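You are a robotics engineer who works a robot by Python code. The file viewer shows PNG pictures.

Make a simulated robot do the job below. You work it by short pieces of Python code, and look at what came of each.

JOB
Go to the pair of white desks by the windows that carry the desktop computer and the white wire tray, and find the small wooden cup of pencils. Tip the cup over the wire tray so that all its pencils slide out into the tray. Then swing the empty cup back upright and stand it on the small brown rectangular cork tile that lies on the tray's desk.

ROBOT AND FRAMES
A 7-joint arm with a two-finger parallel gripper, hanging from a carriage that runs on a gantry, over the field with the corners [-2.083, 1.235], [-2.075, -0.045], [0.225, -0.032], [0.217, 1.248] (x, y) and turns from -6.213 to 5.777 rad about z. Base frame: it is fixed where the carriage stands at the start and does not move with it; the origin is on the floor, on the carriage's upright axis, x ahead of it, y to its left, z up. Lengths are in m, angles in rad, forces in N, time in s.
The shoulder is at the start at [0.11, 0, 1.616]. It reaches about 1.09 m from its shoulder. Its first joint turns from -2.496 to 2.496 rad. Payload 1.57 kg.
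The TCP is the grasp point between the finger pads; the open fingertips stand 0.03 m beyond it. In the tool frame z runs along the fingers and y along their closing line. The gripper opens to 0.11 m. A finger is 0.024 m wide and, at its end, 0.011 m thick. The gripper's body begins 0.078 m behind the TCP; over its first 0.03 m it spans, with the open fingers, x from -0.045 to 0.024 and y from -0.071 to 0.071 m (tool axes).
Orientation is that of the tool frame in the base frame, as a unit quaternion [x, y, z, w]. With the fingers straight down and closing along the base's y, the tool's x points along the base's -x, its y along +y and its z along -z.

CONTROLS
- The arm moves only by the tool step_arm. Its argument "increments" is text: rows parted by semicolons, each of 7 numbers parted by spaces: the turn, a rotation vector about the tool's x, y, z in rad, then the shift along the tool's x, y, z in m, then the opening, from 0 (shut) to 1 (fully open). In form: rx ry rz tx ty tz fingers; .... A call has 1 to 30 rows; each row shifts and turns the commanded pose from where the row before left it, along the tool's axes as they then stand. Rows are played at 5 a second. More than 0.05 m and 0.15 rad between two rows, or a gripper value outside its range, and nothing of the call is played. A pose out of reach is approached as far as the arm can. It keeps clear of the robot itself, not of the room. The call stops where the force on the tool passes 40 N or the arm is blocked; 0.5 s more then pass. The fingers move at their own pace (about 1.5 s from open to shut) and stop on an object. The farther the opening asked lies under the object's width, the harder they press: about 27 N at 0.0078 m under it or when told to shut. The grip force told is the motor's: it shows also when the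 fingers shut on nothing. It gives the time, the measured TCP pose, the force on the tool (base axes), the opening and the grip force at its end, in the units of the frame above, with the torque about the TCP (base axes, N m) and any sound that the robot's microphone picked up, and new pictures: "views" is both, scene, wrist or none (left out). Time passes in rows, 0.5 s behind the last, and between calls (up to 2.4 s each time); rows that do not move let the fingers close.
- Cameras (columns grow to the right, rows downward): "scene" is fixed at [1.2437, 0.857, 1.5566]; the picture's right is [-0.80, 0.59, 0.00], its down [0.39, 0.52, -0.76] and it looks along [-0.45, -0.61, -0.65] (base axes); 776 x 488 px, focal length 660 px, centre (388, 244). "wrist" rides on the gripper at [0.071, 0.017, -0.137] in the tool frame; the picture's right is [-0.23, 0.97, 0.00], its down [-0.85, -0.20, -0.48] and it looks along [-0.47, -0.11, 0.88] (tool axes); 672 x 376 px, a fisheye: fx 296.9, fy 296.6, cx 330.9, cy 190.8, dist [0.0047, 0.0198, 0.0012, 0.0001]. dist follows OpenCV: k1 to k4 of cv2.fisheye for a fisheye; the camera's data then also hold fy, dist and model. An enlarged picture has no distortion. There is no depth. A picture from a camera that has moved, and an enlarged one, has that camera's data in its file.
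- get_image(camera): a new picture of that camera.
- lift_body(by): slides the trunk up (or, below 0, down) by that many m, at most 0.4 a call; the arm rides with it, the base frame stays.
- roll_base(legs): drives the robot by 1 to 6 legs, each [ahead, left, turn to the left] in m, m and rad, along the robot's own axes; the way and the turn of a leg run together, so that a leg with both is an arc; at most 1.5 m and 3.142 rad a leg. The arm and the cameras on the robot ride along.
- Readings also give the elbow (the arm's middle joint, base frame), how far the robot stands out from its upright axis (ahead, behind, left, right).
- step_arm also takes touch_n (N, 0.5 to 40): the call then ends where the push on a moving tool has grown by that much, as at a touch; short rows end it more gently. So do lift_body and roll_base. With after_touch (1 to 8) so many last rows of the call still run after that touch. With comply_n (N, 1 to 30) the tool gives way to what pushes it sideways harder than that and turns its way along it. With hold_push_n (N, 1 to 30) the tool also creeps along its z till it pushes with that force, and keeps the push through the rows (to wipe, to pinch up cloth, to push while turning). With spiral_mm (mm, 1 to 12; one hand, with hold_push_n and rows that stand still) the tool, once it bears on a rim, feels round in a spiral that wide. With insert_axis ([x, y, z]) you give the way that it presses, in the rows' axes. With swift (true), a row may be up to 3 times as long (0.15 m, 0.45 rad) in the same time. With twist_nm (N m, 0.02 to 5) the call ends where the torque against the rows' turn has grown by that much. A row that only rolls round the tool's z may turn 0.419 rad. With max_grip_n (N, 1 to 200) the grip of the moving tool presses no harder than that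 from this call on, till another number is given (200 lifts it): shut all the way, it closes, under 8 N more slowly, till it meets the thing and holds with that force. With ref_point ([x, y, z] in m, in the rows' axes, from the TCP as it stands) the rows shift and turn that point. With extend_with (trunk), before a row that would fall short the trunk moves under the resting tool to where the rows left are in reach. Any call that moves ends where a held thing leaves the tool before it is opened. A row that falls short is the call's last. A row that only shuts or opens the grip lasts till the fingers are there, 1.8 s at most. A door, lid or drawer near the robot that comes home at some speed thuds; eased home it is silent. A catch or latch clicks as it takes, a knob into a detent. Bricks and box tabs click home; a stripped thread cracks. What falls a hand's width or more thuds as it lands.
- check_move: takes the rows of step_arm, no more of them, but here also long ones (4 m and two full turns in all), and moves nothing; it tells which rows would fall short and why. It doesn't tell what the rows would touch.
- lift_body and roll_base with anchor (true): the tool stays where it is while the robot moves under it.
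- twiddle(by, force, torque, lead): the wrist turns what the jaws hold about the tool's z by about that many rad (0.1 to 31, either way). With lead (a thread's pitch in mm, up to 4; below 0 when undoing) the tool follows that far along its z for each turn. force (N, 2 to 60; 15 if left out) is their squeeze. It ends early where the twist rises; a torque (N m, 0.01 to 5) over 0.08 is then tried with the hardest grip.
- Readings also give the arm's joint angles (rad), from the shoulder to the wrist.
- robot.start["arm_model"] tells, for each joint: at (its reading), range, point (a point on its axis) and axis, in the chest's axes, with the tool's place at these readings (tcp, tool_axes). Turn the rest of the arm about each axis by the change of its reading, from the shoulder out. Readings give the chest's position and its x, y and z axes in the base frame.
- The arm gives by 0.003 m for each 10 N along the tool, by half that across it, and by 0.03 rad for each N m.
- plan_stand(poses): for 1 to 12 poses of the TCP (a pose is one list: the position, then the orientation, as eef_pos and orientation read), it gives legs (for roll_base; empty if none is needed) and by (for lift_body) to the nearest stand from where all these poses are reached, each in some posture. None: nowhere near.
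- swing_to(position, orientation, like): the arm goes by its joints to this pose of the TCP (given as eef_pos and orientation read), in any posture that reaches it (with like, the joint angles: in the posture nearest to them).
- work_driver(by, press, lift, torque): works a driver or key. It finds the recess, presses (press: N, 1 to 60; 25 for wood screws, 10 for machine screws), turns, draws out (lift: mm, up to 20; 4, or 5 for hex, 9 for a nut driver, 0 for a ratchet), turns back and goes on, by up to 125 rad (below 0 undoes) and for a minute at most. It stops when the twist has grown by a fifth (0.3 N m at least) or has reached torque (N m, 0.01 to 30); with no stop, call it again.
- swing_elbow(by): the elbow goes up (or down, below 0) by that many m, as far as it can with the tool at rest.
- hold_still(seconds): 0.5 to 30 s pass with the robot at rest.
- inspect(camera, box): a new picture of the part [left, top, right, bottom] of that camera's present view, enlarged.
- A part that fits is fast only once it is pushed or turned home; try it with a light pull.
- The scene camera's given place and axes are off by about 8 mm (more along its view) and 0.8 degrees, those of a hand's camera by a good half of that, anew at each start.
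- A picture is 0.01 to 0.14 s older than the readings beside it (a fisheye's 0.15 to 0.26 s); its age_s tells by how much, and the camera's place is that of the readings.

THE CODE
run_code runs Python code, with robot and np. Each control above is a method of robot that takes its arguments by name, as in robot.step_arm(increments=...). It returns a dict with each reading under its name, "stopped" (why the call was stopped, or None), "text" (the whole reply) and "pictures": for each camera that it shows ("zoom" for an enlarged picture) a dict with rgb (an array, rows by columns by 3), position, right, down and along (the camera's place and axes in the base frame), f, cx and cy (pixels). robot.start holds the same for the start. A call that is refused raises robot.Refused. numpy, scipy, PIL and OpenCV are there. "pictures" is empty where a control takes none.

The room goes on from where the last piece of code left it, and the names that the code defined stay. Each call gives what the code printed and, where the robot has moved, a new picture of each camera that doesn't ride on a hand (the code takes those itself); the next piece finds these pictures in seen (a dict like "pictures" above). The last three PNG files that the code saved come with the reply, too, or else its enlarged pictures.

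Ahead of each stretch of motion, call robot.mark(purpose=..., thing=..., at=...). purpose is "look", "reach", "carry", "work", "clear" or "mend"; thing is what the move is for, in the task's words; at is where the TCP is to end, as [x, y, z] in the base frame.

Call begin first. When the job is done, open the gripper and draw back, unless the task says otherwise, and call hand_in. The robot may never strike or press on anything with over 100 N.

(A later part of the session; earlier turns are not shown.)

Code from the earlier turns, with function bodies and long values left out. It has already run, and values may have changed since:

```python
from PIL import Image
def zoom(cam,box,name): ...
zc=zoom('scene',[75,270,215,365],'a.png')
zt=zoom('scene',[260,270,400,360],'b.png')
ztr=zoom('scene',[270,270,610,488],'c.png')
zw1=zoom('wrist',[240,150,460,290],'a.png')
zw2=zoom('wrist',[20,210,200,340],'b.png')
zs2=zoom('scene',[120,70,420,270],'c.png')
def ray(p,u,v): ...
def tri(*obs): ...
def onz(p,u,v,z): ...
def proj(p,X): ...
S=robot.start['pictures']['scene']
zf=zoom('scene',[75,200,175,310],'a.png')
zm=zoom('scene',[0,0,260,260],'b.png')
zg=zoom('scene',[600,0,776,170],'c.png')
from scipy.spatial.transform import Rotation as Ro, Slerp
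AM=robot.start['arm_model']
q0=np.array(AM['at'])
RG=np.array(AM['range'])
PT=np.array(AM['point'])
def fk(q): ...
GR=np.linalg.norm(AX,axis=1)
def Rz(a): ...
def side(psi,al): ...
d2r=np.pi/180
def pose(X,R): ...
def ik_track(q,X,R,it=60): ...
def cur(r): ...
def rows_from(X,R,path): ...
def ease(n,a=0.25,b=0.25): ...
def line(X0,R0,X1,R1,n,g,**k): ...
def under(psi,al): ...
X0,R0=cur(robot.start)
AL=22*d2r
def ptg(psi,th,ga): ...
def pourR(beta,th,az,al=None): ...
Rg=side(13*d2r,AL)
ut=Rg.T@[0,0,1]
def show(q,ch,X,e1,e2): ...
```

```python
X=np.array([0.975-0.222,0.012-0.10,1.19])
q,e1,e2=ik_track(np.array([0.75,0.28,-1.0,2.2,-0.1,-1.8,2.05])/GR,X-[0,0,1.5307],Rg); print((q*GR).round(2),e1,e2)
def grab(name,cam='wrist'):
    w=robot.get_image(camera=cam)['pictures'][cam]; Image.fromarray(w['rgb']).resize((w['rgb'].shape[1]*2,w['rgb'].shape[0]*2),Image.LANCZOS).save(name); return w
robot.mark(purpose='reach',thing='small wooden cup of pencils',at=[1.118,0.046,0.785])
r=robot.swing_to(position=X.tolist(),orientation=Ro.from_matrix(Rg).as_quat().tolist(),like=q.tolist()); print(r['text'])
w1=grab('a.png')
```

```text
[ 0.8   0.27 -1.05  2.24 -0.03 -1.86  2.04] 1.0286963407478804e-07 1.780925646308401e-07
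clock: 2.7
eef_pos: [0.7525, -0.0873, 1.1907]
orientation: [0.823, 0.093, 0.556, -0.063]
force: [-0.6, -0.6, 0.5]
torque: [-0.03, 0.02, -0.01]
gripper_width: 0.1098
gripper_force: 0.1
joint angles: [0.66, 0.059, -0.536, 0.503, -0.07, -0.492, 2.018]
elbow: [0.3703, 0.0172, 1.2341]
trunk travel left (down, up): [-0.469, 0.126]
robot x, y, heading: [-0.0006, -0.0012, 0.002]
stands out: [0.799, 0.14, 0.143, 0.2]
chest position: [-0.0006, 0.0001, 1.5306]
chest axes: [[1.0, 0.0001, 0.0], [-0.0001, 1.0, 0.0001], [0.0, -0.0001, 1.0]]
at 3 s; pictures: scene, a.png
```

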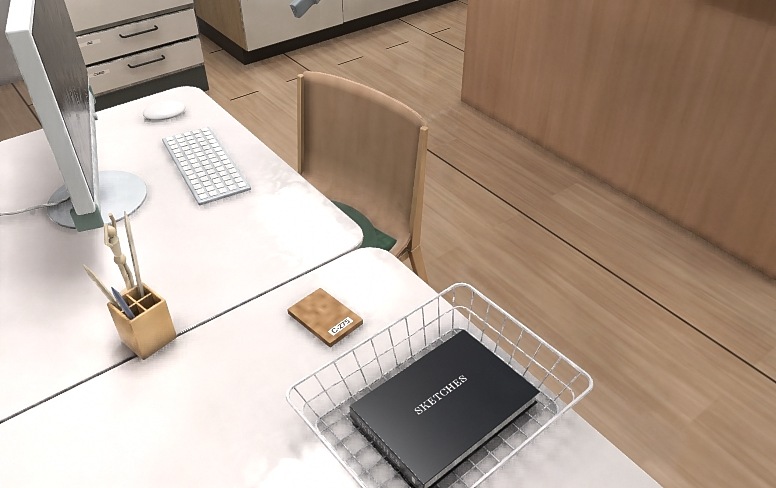

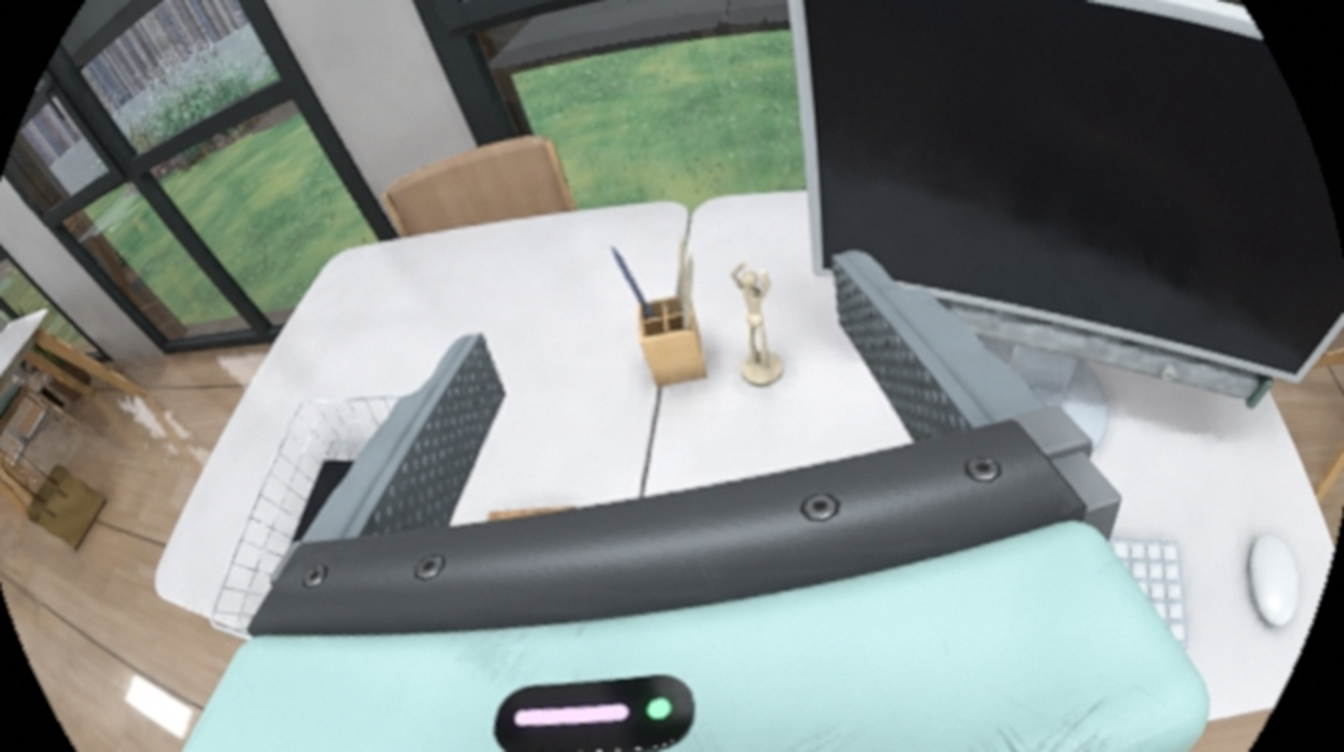

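```python
z3=zoom('wrist',[295,100,405,210],'a.png')
print('monitor corner',tri((w1,408,136),(zm,177,397)))
```

```text
a.png (672, 672, 3) {'position': [0.6579, -0.1253, 1.3064], 'right': [0.1341, -0.9685, -0.2101], 'down': [-0.7866, 0.0249, -0.6169], 'along': [0.6026, 0.248, -0.7585], 'f': 1728.9, 'cx': 216.9, 'cy': 557.5, 'age_s': 0.205}
monitor corner (array([ 1.123 , -0.1324,  0.889 ]), [0.0057, 0.0057])
at 3 s; pictures: a.png
```

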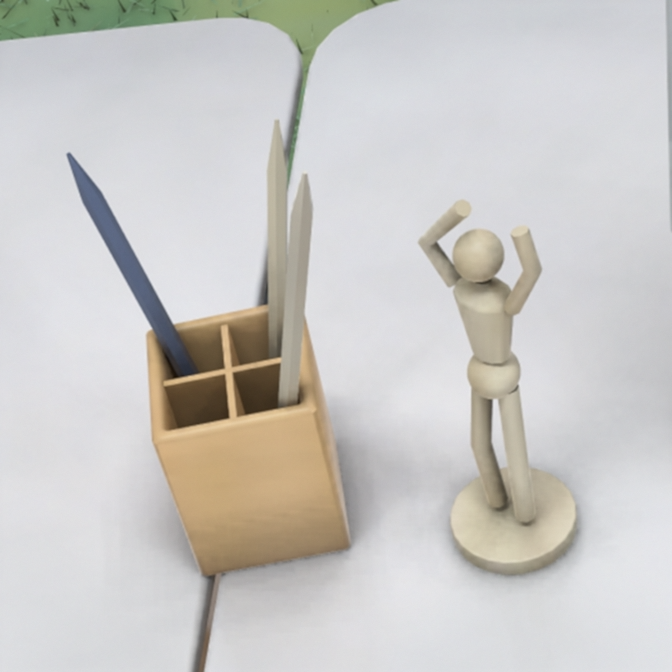

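```python
print('cross',tri((z3,229,371),(zc,343,167)))
print('top -x+y',tri((z3,153,440),(zc,495,155)))
print('top -x-y',tri((z3,317,410),(zc,378,62)))
print('top +x+y',tri((z3,147,331),(zc,314,264)))
print('bot -x+y',tri((z3,203,576),(zc,555,346)))
print('blue',tri((z3,69,153),(zf,329,385)))
print('p far',tri((z3,277,120),(zf,204,286)))
print('p near',tri((z3,305,174),(zf,388,48)))
print('head',tri((z3,478,255),(zf,325,141)))
print('hip',tri((z3,494,374),(zf,365,262)))
print('elbow',tri((z3,424,241),(zf,305,192)))
```

```text
cross (array([1.133 , 0.0429, 0.8224]), [0.0046, 0.0046])
top -x+y (array([1.0949, 0.0681, 0.8249]), [0.0047, 0.0047])
top -x-y (array([1.1081, 0.0046, 0.8229]), [0.0052, 0.0052])
top +x+y (array([1.1549, 0.0801, 0.826 ]), [0.0048, 0.0048])
bot -x+y (array([1.0948, 0.0675, 0.7375]), [0.0048, 0.0048])
blue (array([1.1635, 0.0907, 0.9123]), [0.005, 0.005])
p far (array([1.1798, 0.0127, 0.9065]), [0.0049, 0.0049])
p near (array([ 1.0957, -0.0149,  0.9492]), [0.0037, 0.0037])
head (array([ 1.1185, -0.0635,  0.8878]), [0.0047, 0.0047])
hip (array([ 1.1189, -0.0642,  0.8283]), [0.0038, 0.0038])
elbow (array([ 1.1328, -0.0435,  0.8842]), [0.004, 0.004])
at 3 s; pictures: none, as the robot has not moved
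```

```python
r=robot.roll_base(legs=[[0.222,0.10,0]]); print(r['text'])
w2=grab('a.png'); z4=zoom('wrist',[270,170,400,280],'b.png')
```

```text
clock: 4.6
eef_pos: [0.976, 0.0166, 1.1904]
orientation: [0.823, 0.095, 0.557, -0.063]
force: [-1.0, 0.1, 0.6]
torque: [0.01, 0.04, -0.02]
gripper_width: 0.1098
gripper_force: 0.1
joint angles: [0.658, 0.059, -0.536, 0.504, -0.072, -0.49, 2.016]
elbow: [0.595, 0.1188, 1.2325]
trunk travel left (down, up): [-0.469, 0.126]
robot x, y, heading: [0.2214, 0.1014, 0.005]
stands out: [0.799, 0.14, 0.144, 0.199]
chest position: [0.2221, 0.1003, 1.5305]
chest axes: [[1.0, 0.0051, 0.0], [-0.0051, 1.0, 0.0], [0.0, 0.0, 1.0]]
b.png (672, 672, 3) {'position': [0.8819, -0.0238, 1.3062], 'right': [0.14, -0.9676, -0.2102], 'down': [-0.7889, 0.0193, -0.6143], 'along': [0.5985, 0.2517, -0.7606], 'f': 1464.6, 'cx': 313.9, 'cy': 156.9, 'age_s': 0.21}
at 5 s; pictures: scene, a.png, b.png
```

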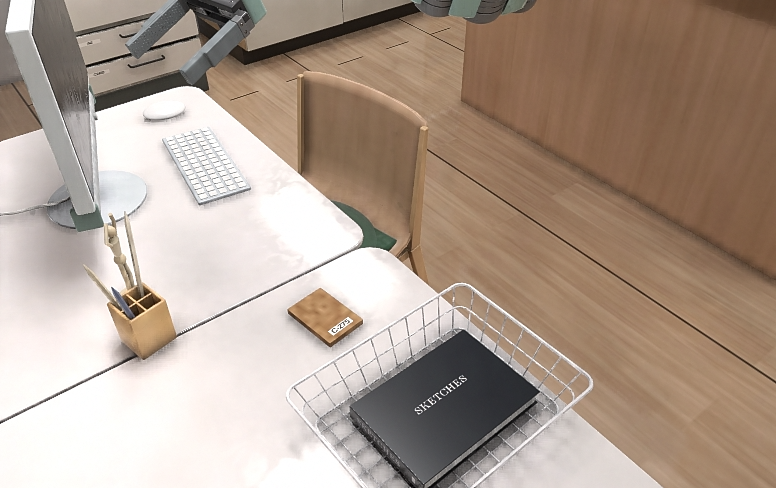

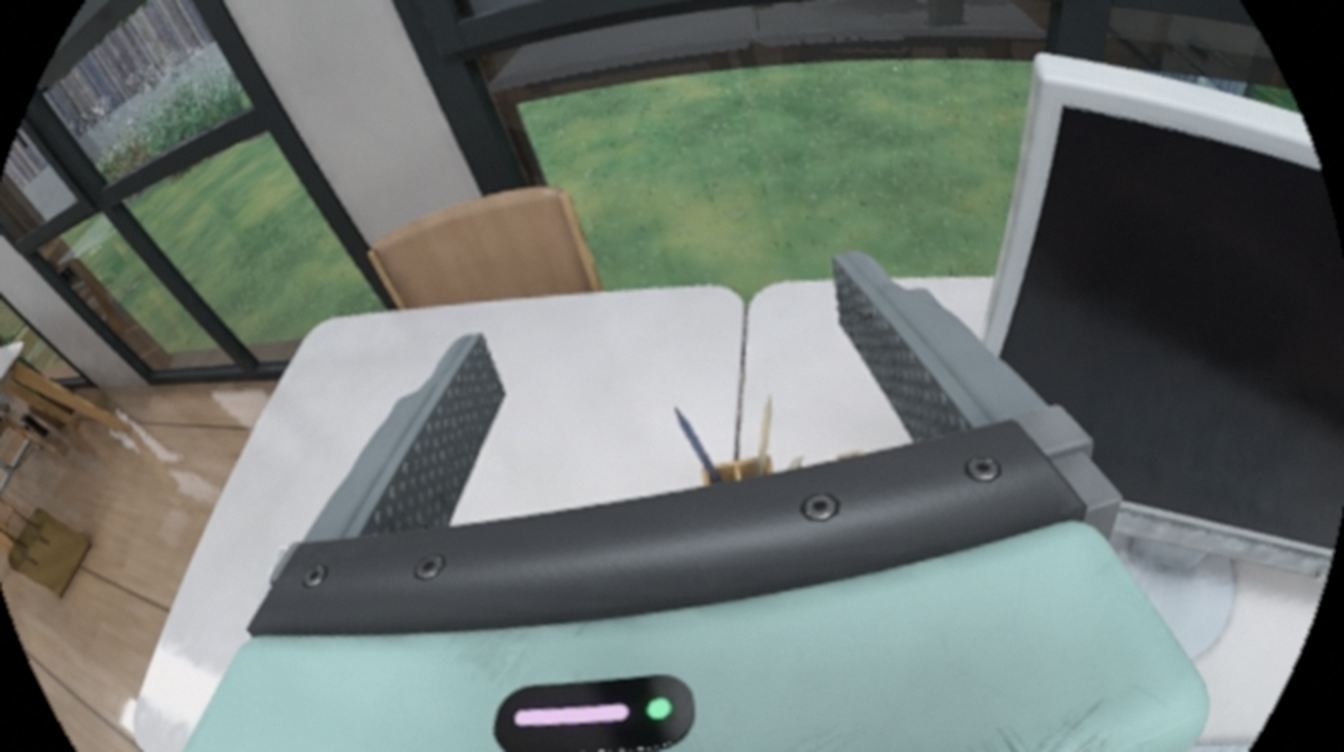

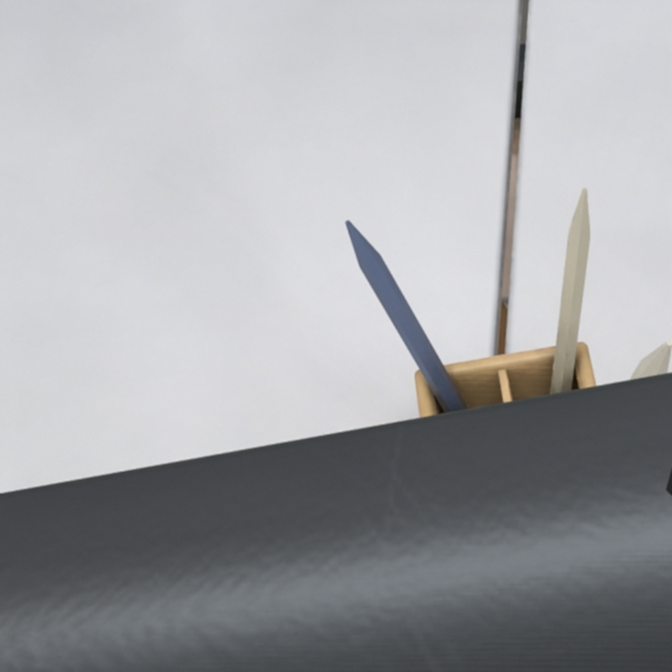

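```python
z5=zoom('scene',[380,0,580,80],'a.png'); z6=zoom('scene',[110,0,290,100],'b.png'); r_hi=r
def joints_world(r):
    P=fk(np.array(r['joint angles']))[3]; return P@np.array(r['chest axes'])+r['chest position']
Pw=joints_world(r); print(Pw.round(3)); print([proj(S,p).round(0) for p in Pw])
for uv in[(425,13),(480,22),(528,10)]:
    o,d=ray(S,*uv); print([round(float(np.linalg.norm(np.cross(p-o,d))),3) for p in Pw])
```

```text
a.png (488, 776, 3) {'position': [1.2437, 0.857, 1.5566], 'right': [-0.804, 0.5946, 0.0], 'down': [0.3867, 0.5229, -0.7596], 'along': [-0.4516, -0.6107, -0.6504], 'f': 2562.7, 'cx': 31.0, 'cy': 946.7, 'age_s': 0.108}
b.png (488, 776, 3) {'position': [1.2437, 0.857, 1.5566], 'right': [-0.804, 0.5946, 0.0], 'down': [0.3867, 0.5229, -0.7596], 'along': [-0.4516, -0.6107, -0.6504], 'f': 2847.5, 'cx': 1198.5, 'cy': 1051.9, 'age_s': 0.108}
[[0.332 0.101 1.616]
 [0.377 0.067 1.415]
 [0.416 0.084 1.298]
 [0.624 0.19  1.2  ]
 [0.653 0.137 1.223]
 [0.798 0.067 1.224]
 [0.853 0.08  1.202]]
[array([ 612., -383.]), array([ 543., -194.]), array([ 522., -100.]), array([461.,  16.]), array([421.,  -8.]), array([306.,  -0.]), array([277.,  28.])]
[0.524, 0.331, 0.219, 0.05, 0.028, 0.163, 0.198]
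[0.506, 0.31, 0.186, 0.028, 0.092, 0.238, 0.268]
[0.474, 0.281, 0.16, 0.091, 0.15, 0.298, 0.328]
at 5 s; pictures: a.png, b.png
```

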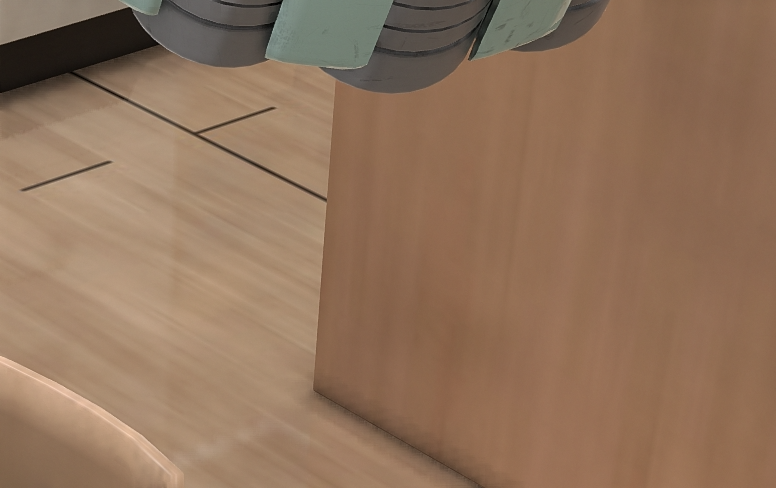

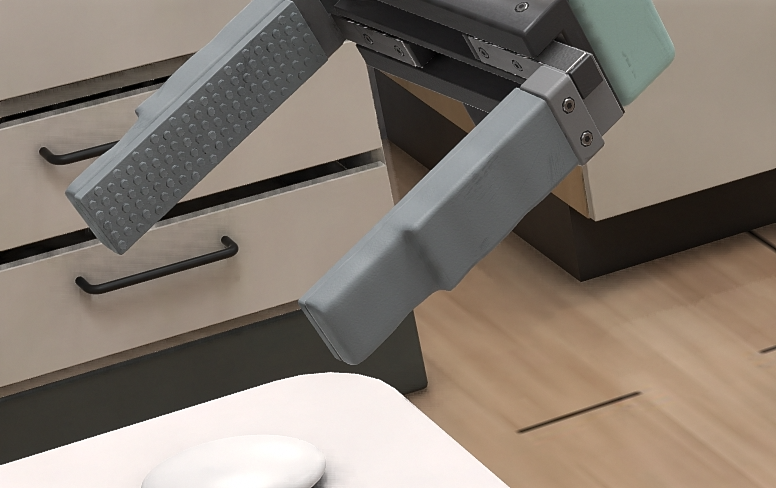

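```python
from scipy.optimize import least_squares
NS=[1,3,2,4,1,3,1]; A0=np.array([[0,0,-1],[0,-1,0],[-1,0,0],[0,-1,0],[0,0,-1],[0,-1,0],[0,0,-1.]])
def rot(a,t):
    K=np.array([[0,-a[2],a[1]],[a[2],0,-a[0]],[-a[1],a[0],0]]); return np.eye(3)+np.sin(t)*K+(1-np.cos(t))*K@K
def fk2(q,par,full=False):
    gaps=[0]+list(par[:6]); sp=[0,par[6],par[7],par[8],0,par[9],0]
    p=np.array([0.11,0,0.085]);R=np.eye(3);P=[];A=[];allp=[]
    for i in range(7):
        ps=[]
        for k in range(NS[i]):
            p=p-R[:,2]*(gaps[i] if k==0 else sp[i]); ps.append(p); R=R@rot(A0[i],q[i])
        P.append(np.mean(ps,0));A.append(R@A0[i]*NS[i]);allp+=ps
    X=p-R[:,2]*par[10];P=np.array(P);A=np.array(A)
    if full: return np.array(allp+[X])
    return X,R@np.diag([-1,1,-1.]),np.vstack([np.cross(A,X-P).T,A.T]),P
def res(par):
    X,R,J,P=fk2(q0,par); e=[(P-PT).ravel(),X-AM['tcp']]
    X,R,J,P=fk2(np.array(r_hi['joint angles']),par); e.append(0.3*(X@np.array(r_hi['chest axes'])+r_hi['chest position']-r_hi['eef_pos']))
    e.append(1e-3*(par[6:10]-0.06))
    return np.concatenate(e)
f=least_squares(res,np.array([.1,.06,.1,.05,.05,.05,.06,.06,.06,.06,.17])); par=f.x; print(par.round(4),np.abs(f.fun).max())
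fk=lambda q: fk2(q,par)
def chain(r): return fk2(np.array(r['joint angles']),par,True)@np.array(r['chest axes'])+r['chest position']
print(chain(robot.start).round(3),robot.start['elbow']); C=chain(r_hi); print(C.round(3),r_hi['elbow'])
for uv in[(425,13),(480,23),(528,10)]:
    o,d=ray(S,*uv); print(min(round(float(np.linalg.norm(np.cross(p-o,d))),3) for p in C))
```

```text
[ 0.0711  0.0356 -0.0057 -0.0495  0.0817  0.0483  0.0858  0.108   0.1187
  0.0443  0.1688] 0.05256108910592883
[[0.109 0.    1.616]
 [0.109 0.    1.545]
 [0.134 0.005 1.463]
 [0.182 0.014 1.392]
 [0.21  0.019 1.37 ]
 [0.267 0.092 1.316]
 [0.266 0.087 1.317]
 [0.292 0.203 1.313]
 [0.332 0.313 1.33 ]
 [0.384 0.413 1.367]
 [0.359 0.378 1.344]
 [0.401 0.436 1.383]
 [0.427 0.471 1.374]
 [0.443 0.494 1.34 ]
 [0.444 0.494 1.291]
 [0.444 0.494 1.123]] [0.3196, 0.3084, 1.3567]
[[0.332 0.101 1.616]
 [0.332 0.101 1.544]
 [0.336 0.098 1.459]
 [0.344 0.092 1.374]
 [0.349 0.088 1.339]
 [0.396 0.122 1.247]
 [0.392 0.118 1.25 ]
 [0.499 0.151 1.211]
 [0.616 0.132 1.199]
 [0.713 0.065 1.216]
 [0.691 0.106 1.198]
 [0.727 0.039 1.228]
 [0.763 0.013 1.234]
 [0.806 0.004 1.227]
 [0.849 0.014 1.209]
 [1.002 0.049 1.147]] [0.595, 0.1188, 1.2325]
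0.024
0.067
0.053
at 5 s; pictures: none, as the robot has not moved
```

```python
import itertools
ST=np.r_[0,np.cumsum(NS)[:-1]]
out=[]
for ks in itertools.product(range(3),range(2),range(4),range(3)):
    idx=ST+np.array([0,ks[0],ks[1],ks[2],0,ks[3],0])
    def res(par):
        C=fk2(q0,par,True); e=[(C[idx]-PT).ravel(),C[-1]-AM['tcp']]
        C=fk2(np.array(r_hi['joint angles']),par,True)@np.array(r_hi['chest axes'])+r_hi['chest position']; e+=[0.3*(C[-1]-r_hi['eef_pos']),0.3*(C[idx[3]]-r_hi['elbow'])]
        e.append(1e-3*(par[6:10]-0.06)); return np.concatenate(e)
    f=least_squares(res,np.array([.085,.06,.06,.06,.06,.06,.06,.06,.06,.06,.17])); out.append((f.cost,ks,f.x,np.abs(f.fun).max()))
out.sort(key=lambda t:t[0])
for o in out[:4]: print(o[1],o[2].round(4),o[3])
par=out[0][2]
C=chain(r_hi); print(C.round(3),r_hi['elbow'])
for uv in[(425,13),(480,23),(528,10)]:
    o,d=ray(S,*uv); print(min(round(float(np.linalg.norm(np.cross(p-o,d))),3) for p in C))
```

```text
(2, 1, 3, 2) [0.0849 0.0651 0.0645 0.0649 0.0591 0.06   0.0652 0.0651 0.0654 0.0652
 0.1731] 0.000523589049346532
(2, 1, 2, 2) [ 0.0722  0.0701 -0.0024 -0.0394  0.0643  0.0588  0.0698  0.0633  0.1187
  0.0586  0.1687] 0.018360946991075267
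(2, 0, 3, 2) [ 0.085   0.1181  0.1173  0.065   0.0588  0.0599  0.0653 -0.022   0.0655
  0.0654  0.1728] 0.03695985737064235
(1, 1, 3, 2) [ 0.0414 -0.0301  0.0232  0.07    0.0602  0.0591  0.1353  0.0637  0.081
  0.0626  0.1734] 0.030325068444673114
[[ 0.332  0.101  1.616]
 [ 0.332  0.101  1.531]
 [ 0.335  0.099  1.465]
 [ 0.341  0.094  1.401]
 [ 0.35   0.087  1.337]
 [ 0.378  0.107  1.282]
 [ 0.417  0.149  1.251]
 [ 0.476  0.167  1.23 ]
 [ 0.54   0.157  1.223]
 [ 0.594  0.12   1.233]
 [ 0.623  0.067  1.256]
 [ 0.649  0.019  1.278]
 [ 0.701 -0.019  1.286]
 [ 0.764 -0.033  1.277]
 [ 0.819 -0.021  1.254]
 [ 0.975  0.015  1.19 ]] [0.595, 0.1188, 1.2325]
0.062
0.061
0.059
at 5 s; pictures: none, as the robot has not moved
```

```python
def clear_(C):
    C=C[:-1]
    def dbox(lo,hi): return np.linalg.norm(np.maximum(0,np.maximum(np.array(lo)-C,C-np.array(hi))),axis=1).min()-0.06
    return round(dbox([0.67,-0.8,0.68],[1.4,0.9,0.737]),3),round(dbox([0.67,0.295,0.73],[1.035,0.60,0.815]),3)
def show(q,ch,X,e1,e2):
    C=fk2(q,par,True)+ch; print(np.round(X,3),q.round(2),round(e1,4),round(e2,3),'elb',C[9].round(2),'clear desk,tray',*clear_(C))
for dz,up in ((-0.36,0.13),(-0.33,0.13),(-0.36,0.0)):
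    print(dz,up)
    ch=np.array(r_hi['chest position']); q=np.array(r_hi['joint angles']); X=np.array(r_hi['eef_pos'])
    ch[2]+=dz; X=X+[0,0,dz]
    for X,R,g in line(X,Rg,[1.122,0.042,0.787],Rg,6,1): q,e1,e2=ik_track(q,X-ch,R)
    show(q,ch,X,e1,e2)
    ch[2]+=up; X=X+[0,0,up]
    az=180*d2r
    keys=([] if up else [([1.10,0.06,0.9],Rg)])+[([0.98,0.40,0.90],pourR(-25*d2r,22*d2r,az-15*d2r)[0])]+[(np.array([0.77,0.44,0.77])+[L*np.cos(b*d2r),0.0,max(0.11,L*np.sin(b*d2r))],pourR(b*d2r,t*d2r,az)[0]) for b,t,L in[(0,22,.19),(20,19,.2),(35,15,.2),(55,8,.2),(55,8,.27)]]+[([0.9,0.35,0.93],side(25*d2r,AL)),([0.87,0.175,0.86],side(9*d2r,AL)),([0.865,0.175,0.795],side(9*d2r,AL)),([0.79,0.16,0.85],side(9*d2r,AL))]
    for X1,R1 in keys:
        for X,R,g in line(X,R,X1,R1,12,1): q,e1,e2=ik_track(q,X-ch,R)
        show(q,ch,X,e1,e2)
```

```text
-0.36 0.13
[1.122 0.042 0.787] [ 0.8   0.21 -0.42  0.24  0.13 -0.26  2.28] 0.0 0.0 elb [0.67 0.04 0.87] clear desk,tray 0.055 0.192
[0.98 0.4  0.9 ] [ 0.4   0.16 -0.41  0.3   0.37 -0.43  0.68] 0.0 0.0 elb [0.64 0.17 0.98] clear desk,tray 0.168 0.094
[0.96 0.44 0.88] [ 0.33  0.18 -0.36  0.27  0.5  -0.42  0.13] 0.0 0.0 elb [0.64 0.18 0.97] clear desk,tray 0.148 0.07
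[0.958 0.44  0.88 ] [ 0.23  0.13 -0.35  0.33  0.45 -0.38 -0.19] 0.0 0.0 elb [0.6  0.21 0.95] clear desk,tray 0.139 0.061
[0.934 0.44  0.885] [ 0.09  0.07 -0.35  0.39  0.43 -0.34 -0.44] 0.0 0.0 elb [0.54 0.23 0.93] clear desk,tray 0.133 0.055
[0.885 0.44  0.934] [-0.28  0.01 -0.39  0.48  0.11 -0.21 -0.57] 0.0 0.0 elb [0.44 0.28 0.93] clear desk,tray 0.161 0.083
[0.925 0.44  0.991] [-0.23  0.05 -0.43  0.48 -0.03 -0.26 -0.5 ] 0.0 0.0 elb [0.49 0.29 0.96] clear desk,tray 0.217 0.14
[0.9  0.35 0.93] [-0.15  0.01 -0.63  0.53 -0.36 -0.33  2.09] 0.0 0.0 elb [0.46 0.3  1.01] clear desk,tray 0.198 0.12
[0.87  0.175 0.86 ] [ 0.07 -0.08 -0.57  0.57 -0.06 -0.31  1.97] 0.0 0.0 elb [0.44 0.26 0.96] clear desk,tray 0.128 0.122
[0.865 0.175 0.795] [ 0.27 -0.11 -0.49  0.5   0.2  -0.27  1.85] 0.0 0.0 elb [0.43 0.24 0.92] clear desk,tray 0.063 0.092
[0.79 0.16 0.85] [-0.12 -0.15 -0.56  0.63  0.08 -0.32  1.96] 0.0 0.0 elb [0.36 0.24 0.95] clear desk,tray 0.122 0.133
-0.33 0.13
[1.122 0.042 0.787] [ 0.8   0.21 -0.4   0.21  0.22 -0.23  2.22] 0.0 0.0 elb [0.67 0.04 0.89] clear desk,tray 0.055 0.205
[0.98 0.4  0.9 ] [ 0.42  0.16 -0.39  0.27  0.43 -0.4   0.62] 0.0 0.0 elb [0.64 0.17 0.99] clear desk,tray 0.168 0.094
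[0.96 0.44 0.88] [ 0.34  0.18 -0.34  0.24  0.56 -0.39  0.06] 0.0 0.0 elb [0.64 0.17 0.99] clear desk,tray 0.148 0.07
[0.958 0.44  0.88 ] [ 0.25  0.13 -0.34  0.3   0.52 -0.36 -0.27] 0.0 0.0 elb [0.6  0.2  0.97] clear desk,tray 0.139 0.061
[0.934 0.44  0.885] [ 0.13  0.07 -0.34  0.36  0.5  -0.32 -0.53] 0.0 0.0 elb [0.54 0.23 0.95] clear desk,tray 0.133 0.055
[0.885 0.44  0.934] [-0.21 -0.   -0.39  0.45  0.24 -0.19 -0.7 ] 0.0 0.0 elb [0.44 0.28 0.95] clear desk,tray 0.161 0.083
[0.925 0.44  0.991] [-0.16  0.04 -0.44  0.45  0.06 -0.23 -0.62] 0.0 0.0 elb [0.48 0.29 0.98] clear desk,tray 0.218 0.14
[0.9  0.35 0.93] [-0.06 -0.02 -0.63  0.5  -0.27 -0.31  2.02] 0.0 0.0 elb [0.46 0.3  1.03] clear desk,tray 0.198 0.12
[0.87  0.175 0.86 ] [ 0.18 -0.1  -0.55  0.53  0.05 -0.3   1.9 ] 0.0 0.0 elb [0.44 0.25 0.98] clear desk,tray 0.128 0.122
[0.865 0.175 0.795] [ 0.36 -0.11 -0.45  0.47  0.32 -0.25  1.78] 0.0 0.0 elb [0.43 0.24 0.94] clear desk,tray 0.063 0.092
[0.79 0.16 0.85] [ 0.04 -0.16 -0.53  0.59  0.21 -0.31  1.87] 0.0 0.0 elb [0.36 0.24 0.97] clear desk,tray 0.122 0.133
-0.36 0.0
[1.122 0.042 0.787] [ 0.8   0.21 -0.42  0.24  0.13 -0.26  2.28] 0.0 0.0 elb [0.67 0.04 0.87] clear desk,tray 0.055 0.192
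[1.1  0.06 0.9 ] [ 0.76  0.19 -0.55  0.34 -0.2  -0.38  2.37] 0.0 0.0 elb [0.67 0.09 0.93] clear desk,tray 0.125 0.162
[0.98 0.4  0.9 ] [ 0.39  0.18 -0.52  0.37  0.14 -0.52  0.88] 0.0 0.0 elb [0.65 0.19 0.92] clear desk,tray 0.123 0.086
[0.96 0.44 0.88] [ 0.32  0.19 -0.47  0.35  0.26 -0.51  0.36] 0.0 0.0 elb [0.65 0.2  0.9 ] clear desk,tray 0.108 0.07
[0.958 0.44  0.88 ] [ 0.17  0.15 -0.44  0.41  0.19 -0.48  0.03] 0.0 0.0 elb [0.62 0.23 0.88] clear desk,tray 0.096 0.048
[0.934 0.44  0.885] [-0.03  0.1  -0.42  0.48  0.14 -0.44 -0.2 ] 0.0 0.0 elb [0.56 0.26 0.86] clear desk,tray 0.105 0.049
[0.885 0.44  0.934] [-0.48  0.07 -0.37  0.57 -0.23 -0.34 -0.28] 0.0 0.0 elb [0.47 0.3  0.85] clear desk,tray 0.156 0.083
[0.925 0.44  0.991] [-0.4   0.13 -0.38  0.55 -0.28 -0.38 -0.24] 0.0 0.0 elb [0.52 0.32 0.89] clear desk,tray 0.154 0.1
[0.9  0.35 0.93] [-0.4   0.12 -0.63  0.62 -0.72 -0.44  2.22] 0.0 0.0 elb [0.49 0.33 0.96] clear desk,tray 0.198 0.12
[0.87  0.175 0.86 ] [-0.19 -0.02 -0.17  0.65 -0.13 -0.48  2.85] 0.0566 0.116 elb [0.47 0.17 0.8 ] clear desk,tray 0.092 0.09
[0.865 0.175 0.795] [-0.13 -0.06 -0.07  0.63 -0.   -0.39  2.99] 0.0 0.0 elb [0.44 0.13 0.77] clear desk,tray 0.063 0.092
[0.79 0.16 0.85] [ 2.46 -0.42  0.63  0.65  2.23 -0.66 -3.  ] 0.4201 1.889 elb [0.37 0.32 0.87] clear desk,tray 0.094 0.105
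at 5 s; pictures: none, as the robot has not moved
```

```python
r=robot.lift_body(by=-0.35); print(r['text']); r_pre=r
w3=grab('a.png'); z7=zoom('wrist',[240,0,440,190],'b.png'); z8=zoom('scene',[90,190,350,370],'c.png')
```

```text
clock: 9.5
eef_pos: [0.9766, 0.0162, 0.8415]
orientation: [0.823, 0.095, 0.556, -0.064]
force: [0.3, -0.4, -0.3]
torque: [-0.02, 0.03, 0.0]
gripper_width: 0.1098
gripper_force: 0.1
joint angles: [0.656, 0.059, -0.532, 0.503, -0.066, -0.49, 2.019]
elbow: [0.5983, 0.121, 0.8832]
trunk travel left (down, up): [-0.119, 0.476]
robot x, y, heading: [0.2219, 0.1016, 0.005]
stands out: [0.799, 0.14, 0.143, 0.199]
chest position: [0.2233, 0.0996, 1.1817]
chest axes: [[1.0, 0.0051, 0.0], [-0.0051, 1.0, 0.0], [0.0, 0.0, 1.0]]
b.png (672, 672, 3) {'position': [0.8826, -0.0224, 0.9573], 'right': [0.1383, -0.9679, -0.2095], 'down': [-0.7879, 0.0206, -0.6153], 'along': [0.6, 0.2503, -0.7599], 'f': 824.2, 'cx': 302.5, 'cy': 660.1, 'age_s': 0.213}
c.png (488, 776, 3) {'position': [1.2437, 0.857, 1.5566], 'right': [-0.804, 0.5946, 0.0], 'down': [0.3867, 0.5229, -0.7596], 'along': [-0.4516, -0.6107, -0.6504], 'f': 1790.7, 'cx': 843.5, 'cy': 146.4, 'age_s': 0.077}
at 9 s; pictures: scene, a.png, b.png, c.png
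```

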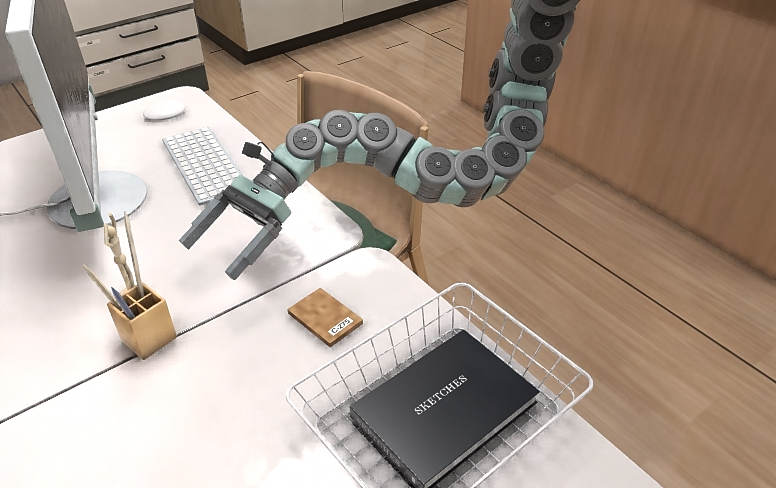

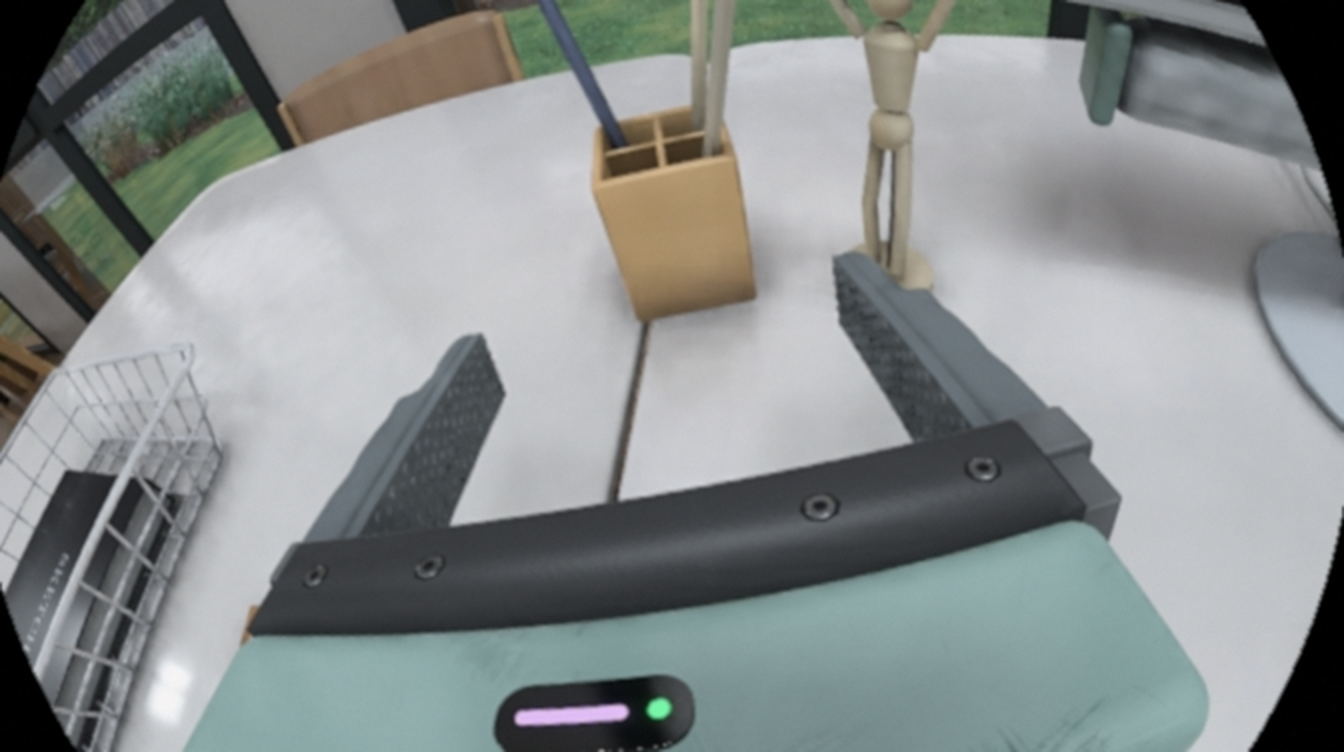

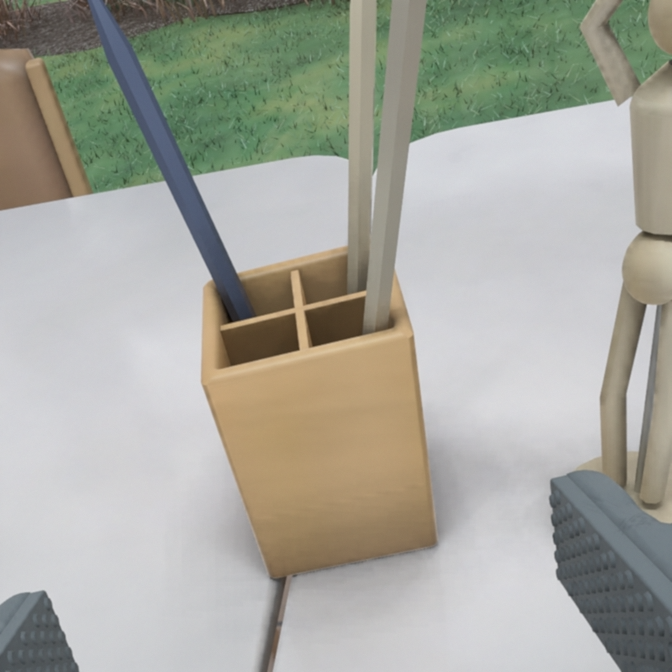

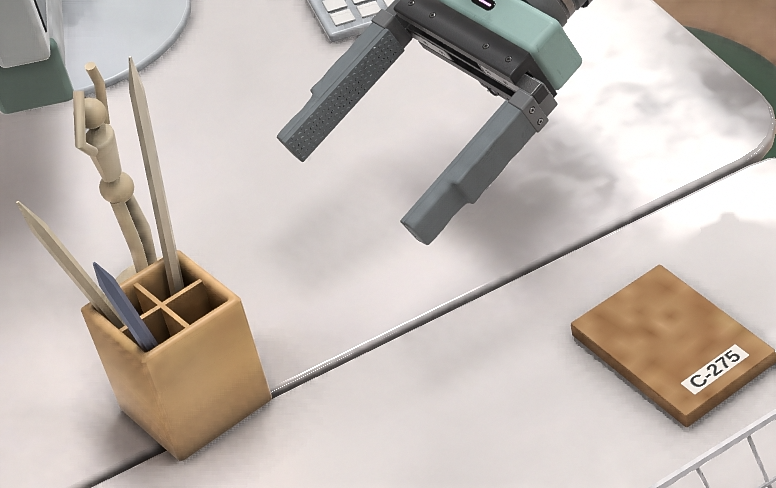

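```python
z9=zoom('scene',[160,205,290,287],'a.png'); z10=zoom('wrist',[205,145,275,215],'b.png'); z11=zoom('wrist',[395,110,465,180],'c.png')
X,R=cur(r_pre)
for z in (z9,z10,z11):
    for sy in(1,-1): print(sy,[proj(z,X+R@[sx*0.012,sy*yy,0.03]).round(0).tolist() for yy in (0.055,0.066) for sx in(1,-1)])
X,R=cur(r_hi)
for sy in(1,-1): print(sy,[proj(z6,X+R@[sx*0.012,sy*yy,0.03]).round(0).tolist() for yy in (0.055,0.066) for sx in(1,-1)])
```

```text
a.png (488, 776, 3) {'position': [1.2437, 0.857, 1.5566], 'right': [-0.804, 0.5946, 0.0], 'down': [0.3867, 0.5229, -0.7596], 'along': [-0.4516, -0.6107, -0.6504], 'f': 3930.8, 'cx': 1358.0, 'cy': 232.1, 'age_s': 0.077}
b.png (672, 672, 3) {'position': [0.8826, -0.0224, 0.9573], 'right': [0.1383, -0.9679, -0.2095], 'down': [-0.7879, 0.0206, -0.6153], 'along': [0.6, 0.2503, -0.7599], 'f': 2506.8, 'cx': 1144.5, 'cy': 433.8, 'age_s': 0.213}
c.png (672, 672, 3) {'position': [0.8826, -0.0224, 0.9573], 'right': [0.1383, -0.9679, -0.2095], 'down': [-0.7879, 0.0206, -0.6153], 'along': [0.6, 0.2503, -0.7599], 'f': 2422.1, 'cx': -531.4, 'cy': 743.8, 'age_s': 0.213}
1 [[123.0, 208.0], [165.0, 252.0], [99.0, 191.0], [141.0, 235.0]]
-1 [[372.0, 379.0], [412.0, 422.0], [399.0, 398.0], [438.0, 440.0]]
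1 [[1897.0, -124.0], [1926.0, 196.0], [2062.0, -161.0], [2081.0, 164.0]]
-1 [[362.0, 217.0], [479.0, 498.0], [219.0, 249.0], [344.0, 526.0]]
1 [[196.0, 205.0], [224.0, 514.0], [356.0, 169.0], [374.0, 483.0]]
-1 [[-1288.0, 534.0], [-1175.0, 806.0], [-1425.0, 565.0], [-1305.0, 833.0]]
1 [[76.0, 172.0], [118.0, 231.0], [56.0, 163.0], [98.0, 221.0]]
-1 [[291.0, 275.0], [331.0, 335.0], [314.0, 286.0], [354.0, 346.0]]
at 9 s; pictures: a.png, b.png, c.png
```

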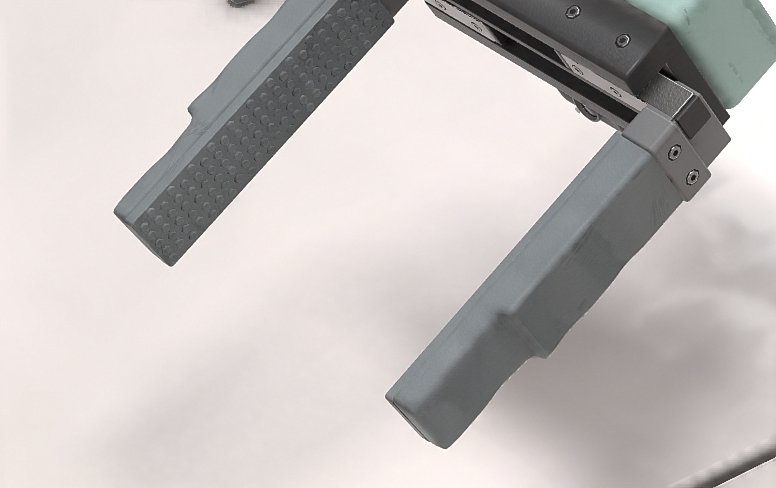

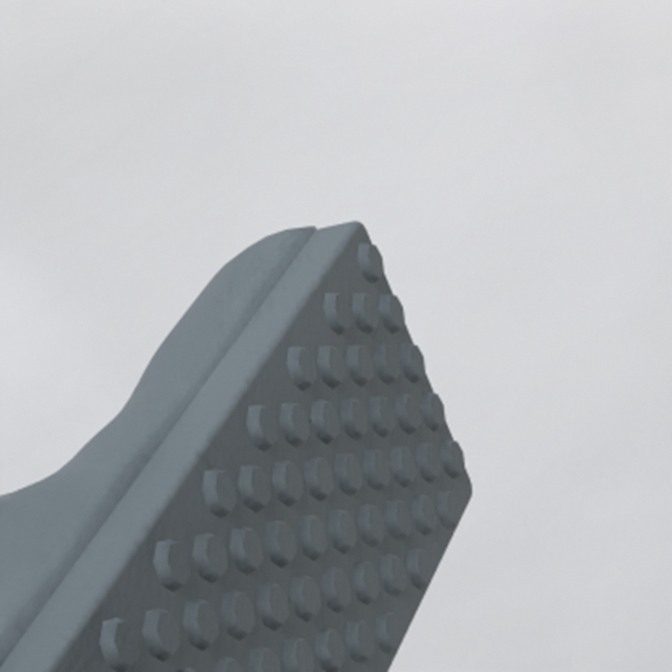

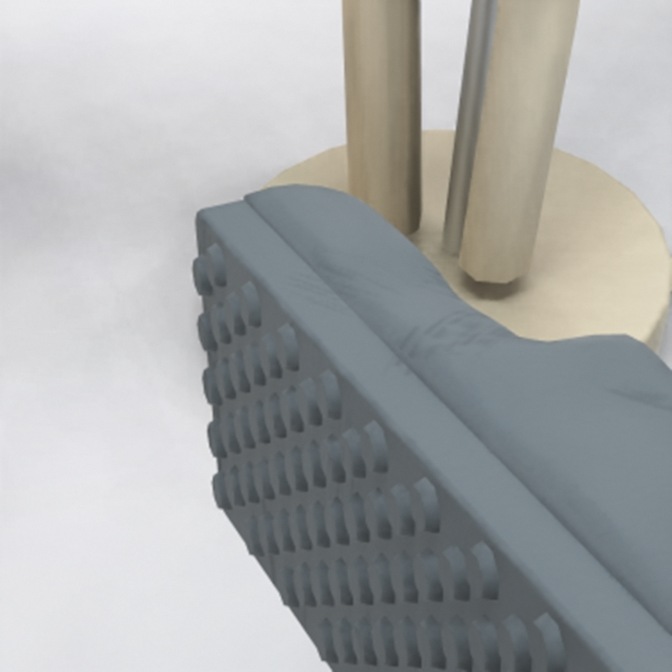

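```python
def corr(p,x):
    c=x[:6] if np.allclose(p['position'],S['position']) else x[6:12]
    M=np.column_stack([p['right'],p['down'],p['along']]); M2=M@Ro.from_rotvec(c[3:]).as_matrix()
    d=dict(p); d['position']=p['position']+M@c[:3]; d['right'],d['down'],d['along']=M2.T; return d
def tp(r,v): X,R=cur(r); return X+R@v
ft=lambda sx,sy:[sx*0.0115,sy*0.0555,0.03]
known=[(z9,tp(r_pre,ft(1,1)),(133,224)),(z9,tp(r_pre,ft(-1,1)),(172,268)),(z9,tp(r_pre,ft(1,-1)),(385,395)),
 (z6,tp(r_hi,ft(1,1)),(81,198)),(z6,tp(r_hi,ft(-1,1)),(123,255)),(z6,tp(r_hi,ft(1,-1)),(298,300)),
 (zg,tp(robot.start,ft(-1,-1)),(416,342)),(zg,tp(robot.start,ft(1,-1)),(443,328)),(zg,tp(robot.start,ft(-1,1)),(619,440)),
 (z10,tp(r_pre,ft(1,-1)),(360,220)),(z10,tp(r_pre,ft(-1,-1)),(473,492)),(z11,tp(r_pre,ft(1,1)),(196,211)),(z11,tp(r_pre,ft(-1,1)),(222,510))]
pts={'cross':[(z3,229,371),(zc,343,167),(z7,300,309)],'blue':[(z3,69,153),(zf,329,385),(z4,348,221)],'pfar':[(z3,277,120),(zf,204,286),(z4,585,189)],
'pnear':[(z3,305,174),(zf,388,48),(z4,668,345)],'hip':[(z3,494,374),(zf,365,262),(z7,657,267)],'head':[(z3,478,255),(zf,325,141)],
'book1':[(ztr,441,134),(zw1,204,372)],'book2':[(ztr,612,271),(zw1,417,324)],'kb1':[(zs2,240,138),(zw2,314,290)],'kb2':[(zs2,341,287),(zw2,497,278)],'kb3':[(zs2,125,168),(zw2,358,337)]}
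cupobs=[(z7,(-1,1,1),(201,381)),(z7,(-1,-1,1),(414,331)),(z7,(-1,1,0),(271,580)),(z7,(-1,-1,0),(438,545)),(z7,(1,1,1),(205,280)),
(z3,(-1,1,1),(152,439)),(z3,(-1,-1,1),(318,409)),(z3,(-1,1,0),(203,576)),(z3,(-1,-1,0),(350,548)),(z3,(1,1,1),(147,330)),
(z4,(1,1,1),(415,371)),(z4,(1,-1,1),(587,341)),
(zc,(1,-1,1),(190,173)),(zc,(-1,1,1),(496,154)),(zc,(-1,-1,1),(378,61)),(zc,(1,-1,0),(268,368)),(zc,(1,1,0),(381,465)),(zc,(-1,1,0),(555,346))]
names=list(pts); P0=np.array([tri(*pts[n])[0] for n in names])
def cupc(c,s): return np.array([c[0],c[1],c[2]])+Rz(c[3])@[s[0]*c[4]/2,s[1]*c[5]/2,s[2]*c[6]]
def res(x):
    e=[x[:3]/0.008,x[3:6]/0.012,x[6:9]/0.004,x[9:12]/0.007]; c=x[12:19]; P=x[19:].reshape(-1,3)
    for p,X,uv in known: e.append((proj(corr(p,x),X)-uv)/(6 if p is z10 or p is z11 else 3))
    for n,X in zip(names,P):
        for p,u,v in pts[n]: e.append((proj(corr(p,x),X)-(u,v))/2.5)
    for p,s,uv in cupobs: e.append((proj(corr(p,x),cupc(c,s))-uv)/2.5)
    return np.concatenate(e)
f=least_squares(res,np.r_[np.zeros(12),[1.13,0.04,0.735,0.22,0.063,0.063,0.09],P0.ravel()],x_scale=0.01); CX=f.x
print(np.sqrt(np.mean(f.fun**2)),np.abs(f.fun).max(),CX[:12].round(4)); cup=CX[12:19]; print('cup',cup.round(4),cup[3]/d2r)
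PP=dict(zip(names,CX[19:].reshape(-1,3).round(4))); print(PP)
cc=lambda p:corr(p,CX); zd=cup[2]
tile=np.array([onz(cc(zt),*q,zd+0.0105) for q in [(157,212),(335,95),(567,266),(387,398)]]); print('tile',tile,tile.mean(0),onz(cc(zt),387,422,zd))
zb=(PP['book1'][2]+PP['book2'][2])/2
book=np.array([onz(cc(ztr),*q,zb) for q in [(441,134),(612,271),(352,480),(186,304)]]);print('book',book)
print('rim',tri((cc(ztr),436,31),(cc(zw1),113,377)),tri((cc(ztr),727,252),(cc(zw1),501,293)),tri((cc(ztr),50,268),(cc(w3),94,174)))
```

```text
0.6762263424835695 2.398653093113444 [-0.0004  0.0038 -0.0109  0.0054  0.0013  0.0085  0.0018 -0.0013 -0.0006
 -0.0063 -0.0072 -0.0066]
cup [1.131  0.0433 0.7398 0.2182 0.0639 0.0642 0.087 ] 12.504367366996343
{'cross': array([1.1313, 0.0433, 0.8252]), 'blue': array([1.1617, 0.0914, 0.9143]), 'pfar': array([1.1779, 0.0134, 0.9095]), 'pnear': array([ 1.0931, -0.015 ,  0.9525]), 'hip': array([ 1.1171, -0.0623,  0.832 ]), 'head': array([ 1.1165, -0.0628,  0.8922]), 'book1': array([0.726 , 0.3611, 0.7713]), 'book2': array([0.7176, 0.5182, 0.7717]), 'kb1': array([ 0.7618, -0.5096,  0.7536]), 'kb2': array([ 0.8015, -0.2242,  0.7516]), 'kb3': array([ 0.8726, -0.5302,  0.7511])}
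tile [[0.9194 0.1305 0.7503]
 [0.8465 0.1197 0.7503]
 [0.8301 0.2273 0.7503]
 [0.9037 0.2387 0.7503]] [0.874925 0.17905  0.7503  ] [0.9044 0.2385 0.7398]
book [[0.7262 0.3607 0.7715]
 [0.7176 0.5177 0.7715]
 [0.9465 0.53   0.7715]
 [0.9542 0.3713 0.7715]]
rim (array([0.6882, 0.3104, 0.8113]), [0.0016, 0.0016]) (array([0.6769, 0.5705, 0.8127]), [0.0014, 0.0014]) (array([1.0241, 0.325 , 0.815 ]), [0.0015, 0.0015])
at 9 s; pictures: none, as the robot has not moved
```

```python
Rg=side(cup[3],AL); hh=np.array([np.cos(cup[3]),np.sin(cup[3]),0]); G=np.array([cup[0],cup[1],0.787])-0.006*hh
X,R=cur(r)
pth=line(X,R,G,Rg,11,0.84,a=0.25,b=0.45)+[(G,Rg,0.84),(G,Rg,0.0)]
rows=rows_from(X,R,pth); c=robot.check_move(increments=rows); print(c)
if 'would fall short' not in c['text']:
    robot.mark(purpose='reach',thing='small wooden cup of pencils',at=G.tolist())
    r=robot.step_arm(increments=rows); print(r['text']); r_g=r
    w4=grab('a.png'); z12=zoom('scene',[70,195,290,375],'b.png')
```

```text
rows 13 max turn 0.002 max shift 0.0224
{'stopped': None, 'text': 'every row is in reach', 'every row is in reach': '', 'pictures': {}}
clock: 13.2
eef_pos: [1.1249, 0.043, 0.7861]
orientation: [0.824, 0.091, 0.555, -0.061]
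force: [0.1, -0.7, -0.3]
mean force: [0.06, -0.2, -0.05]
torque: [0.02, 0.04, -0.01]
gripper_width: 0.0655
gripper_force: 27.0
joint angles: [0.88, 0.206, -0.454, 0.209, 0.115, -0.237, 2.243]
elbow: [0.6658, 0.0403, 0.8809]
joints allow a turn about the tool's z of: [0.698, -5.585]
trunk travel left (down, up): [-0.119, 0.476]
robot x, y, heading: [0.2219, 0.1016, 0.005]
stands out: [0.941, 0.14, 0.107, 0.177]
chest position: [0.2236, 0.1004, 1.1791]
chest axes: [[1.0, 0.0051, 0.0], [-0.0051, 1.0, 0.0], [0.0, 0.0, 1.0]]
b.png (488, 776, 3) {'position': [1.2437, 0.857, 1.5566], 'right': [-0.804, 0.5946, 0.0], 'down': [0.3867, 0.5229, -0.7596], 'along': [-0.4516, -0.6107, -0.6504], 'f': 1790.7, 'cx': 951.9, 'cy': 132.8, 'age_s': 0.104}
at 13 s; pictures: scene, a.png, b.png
```

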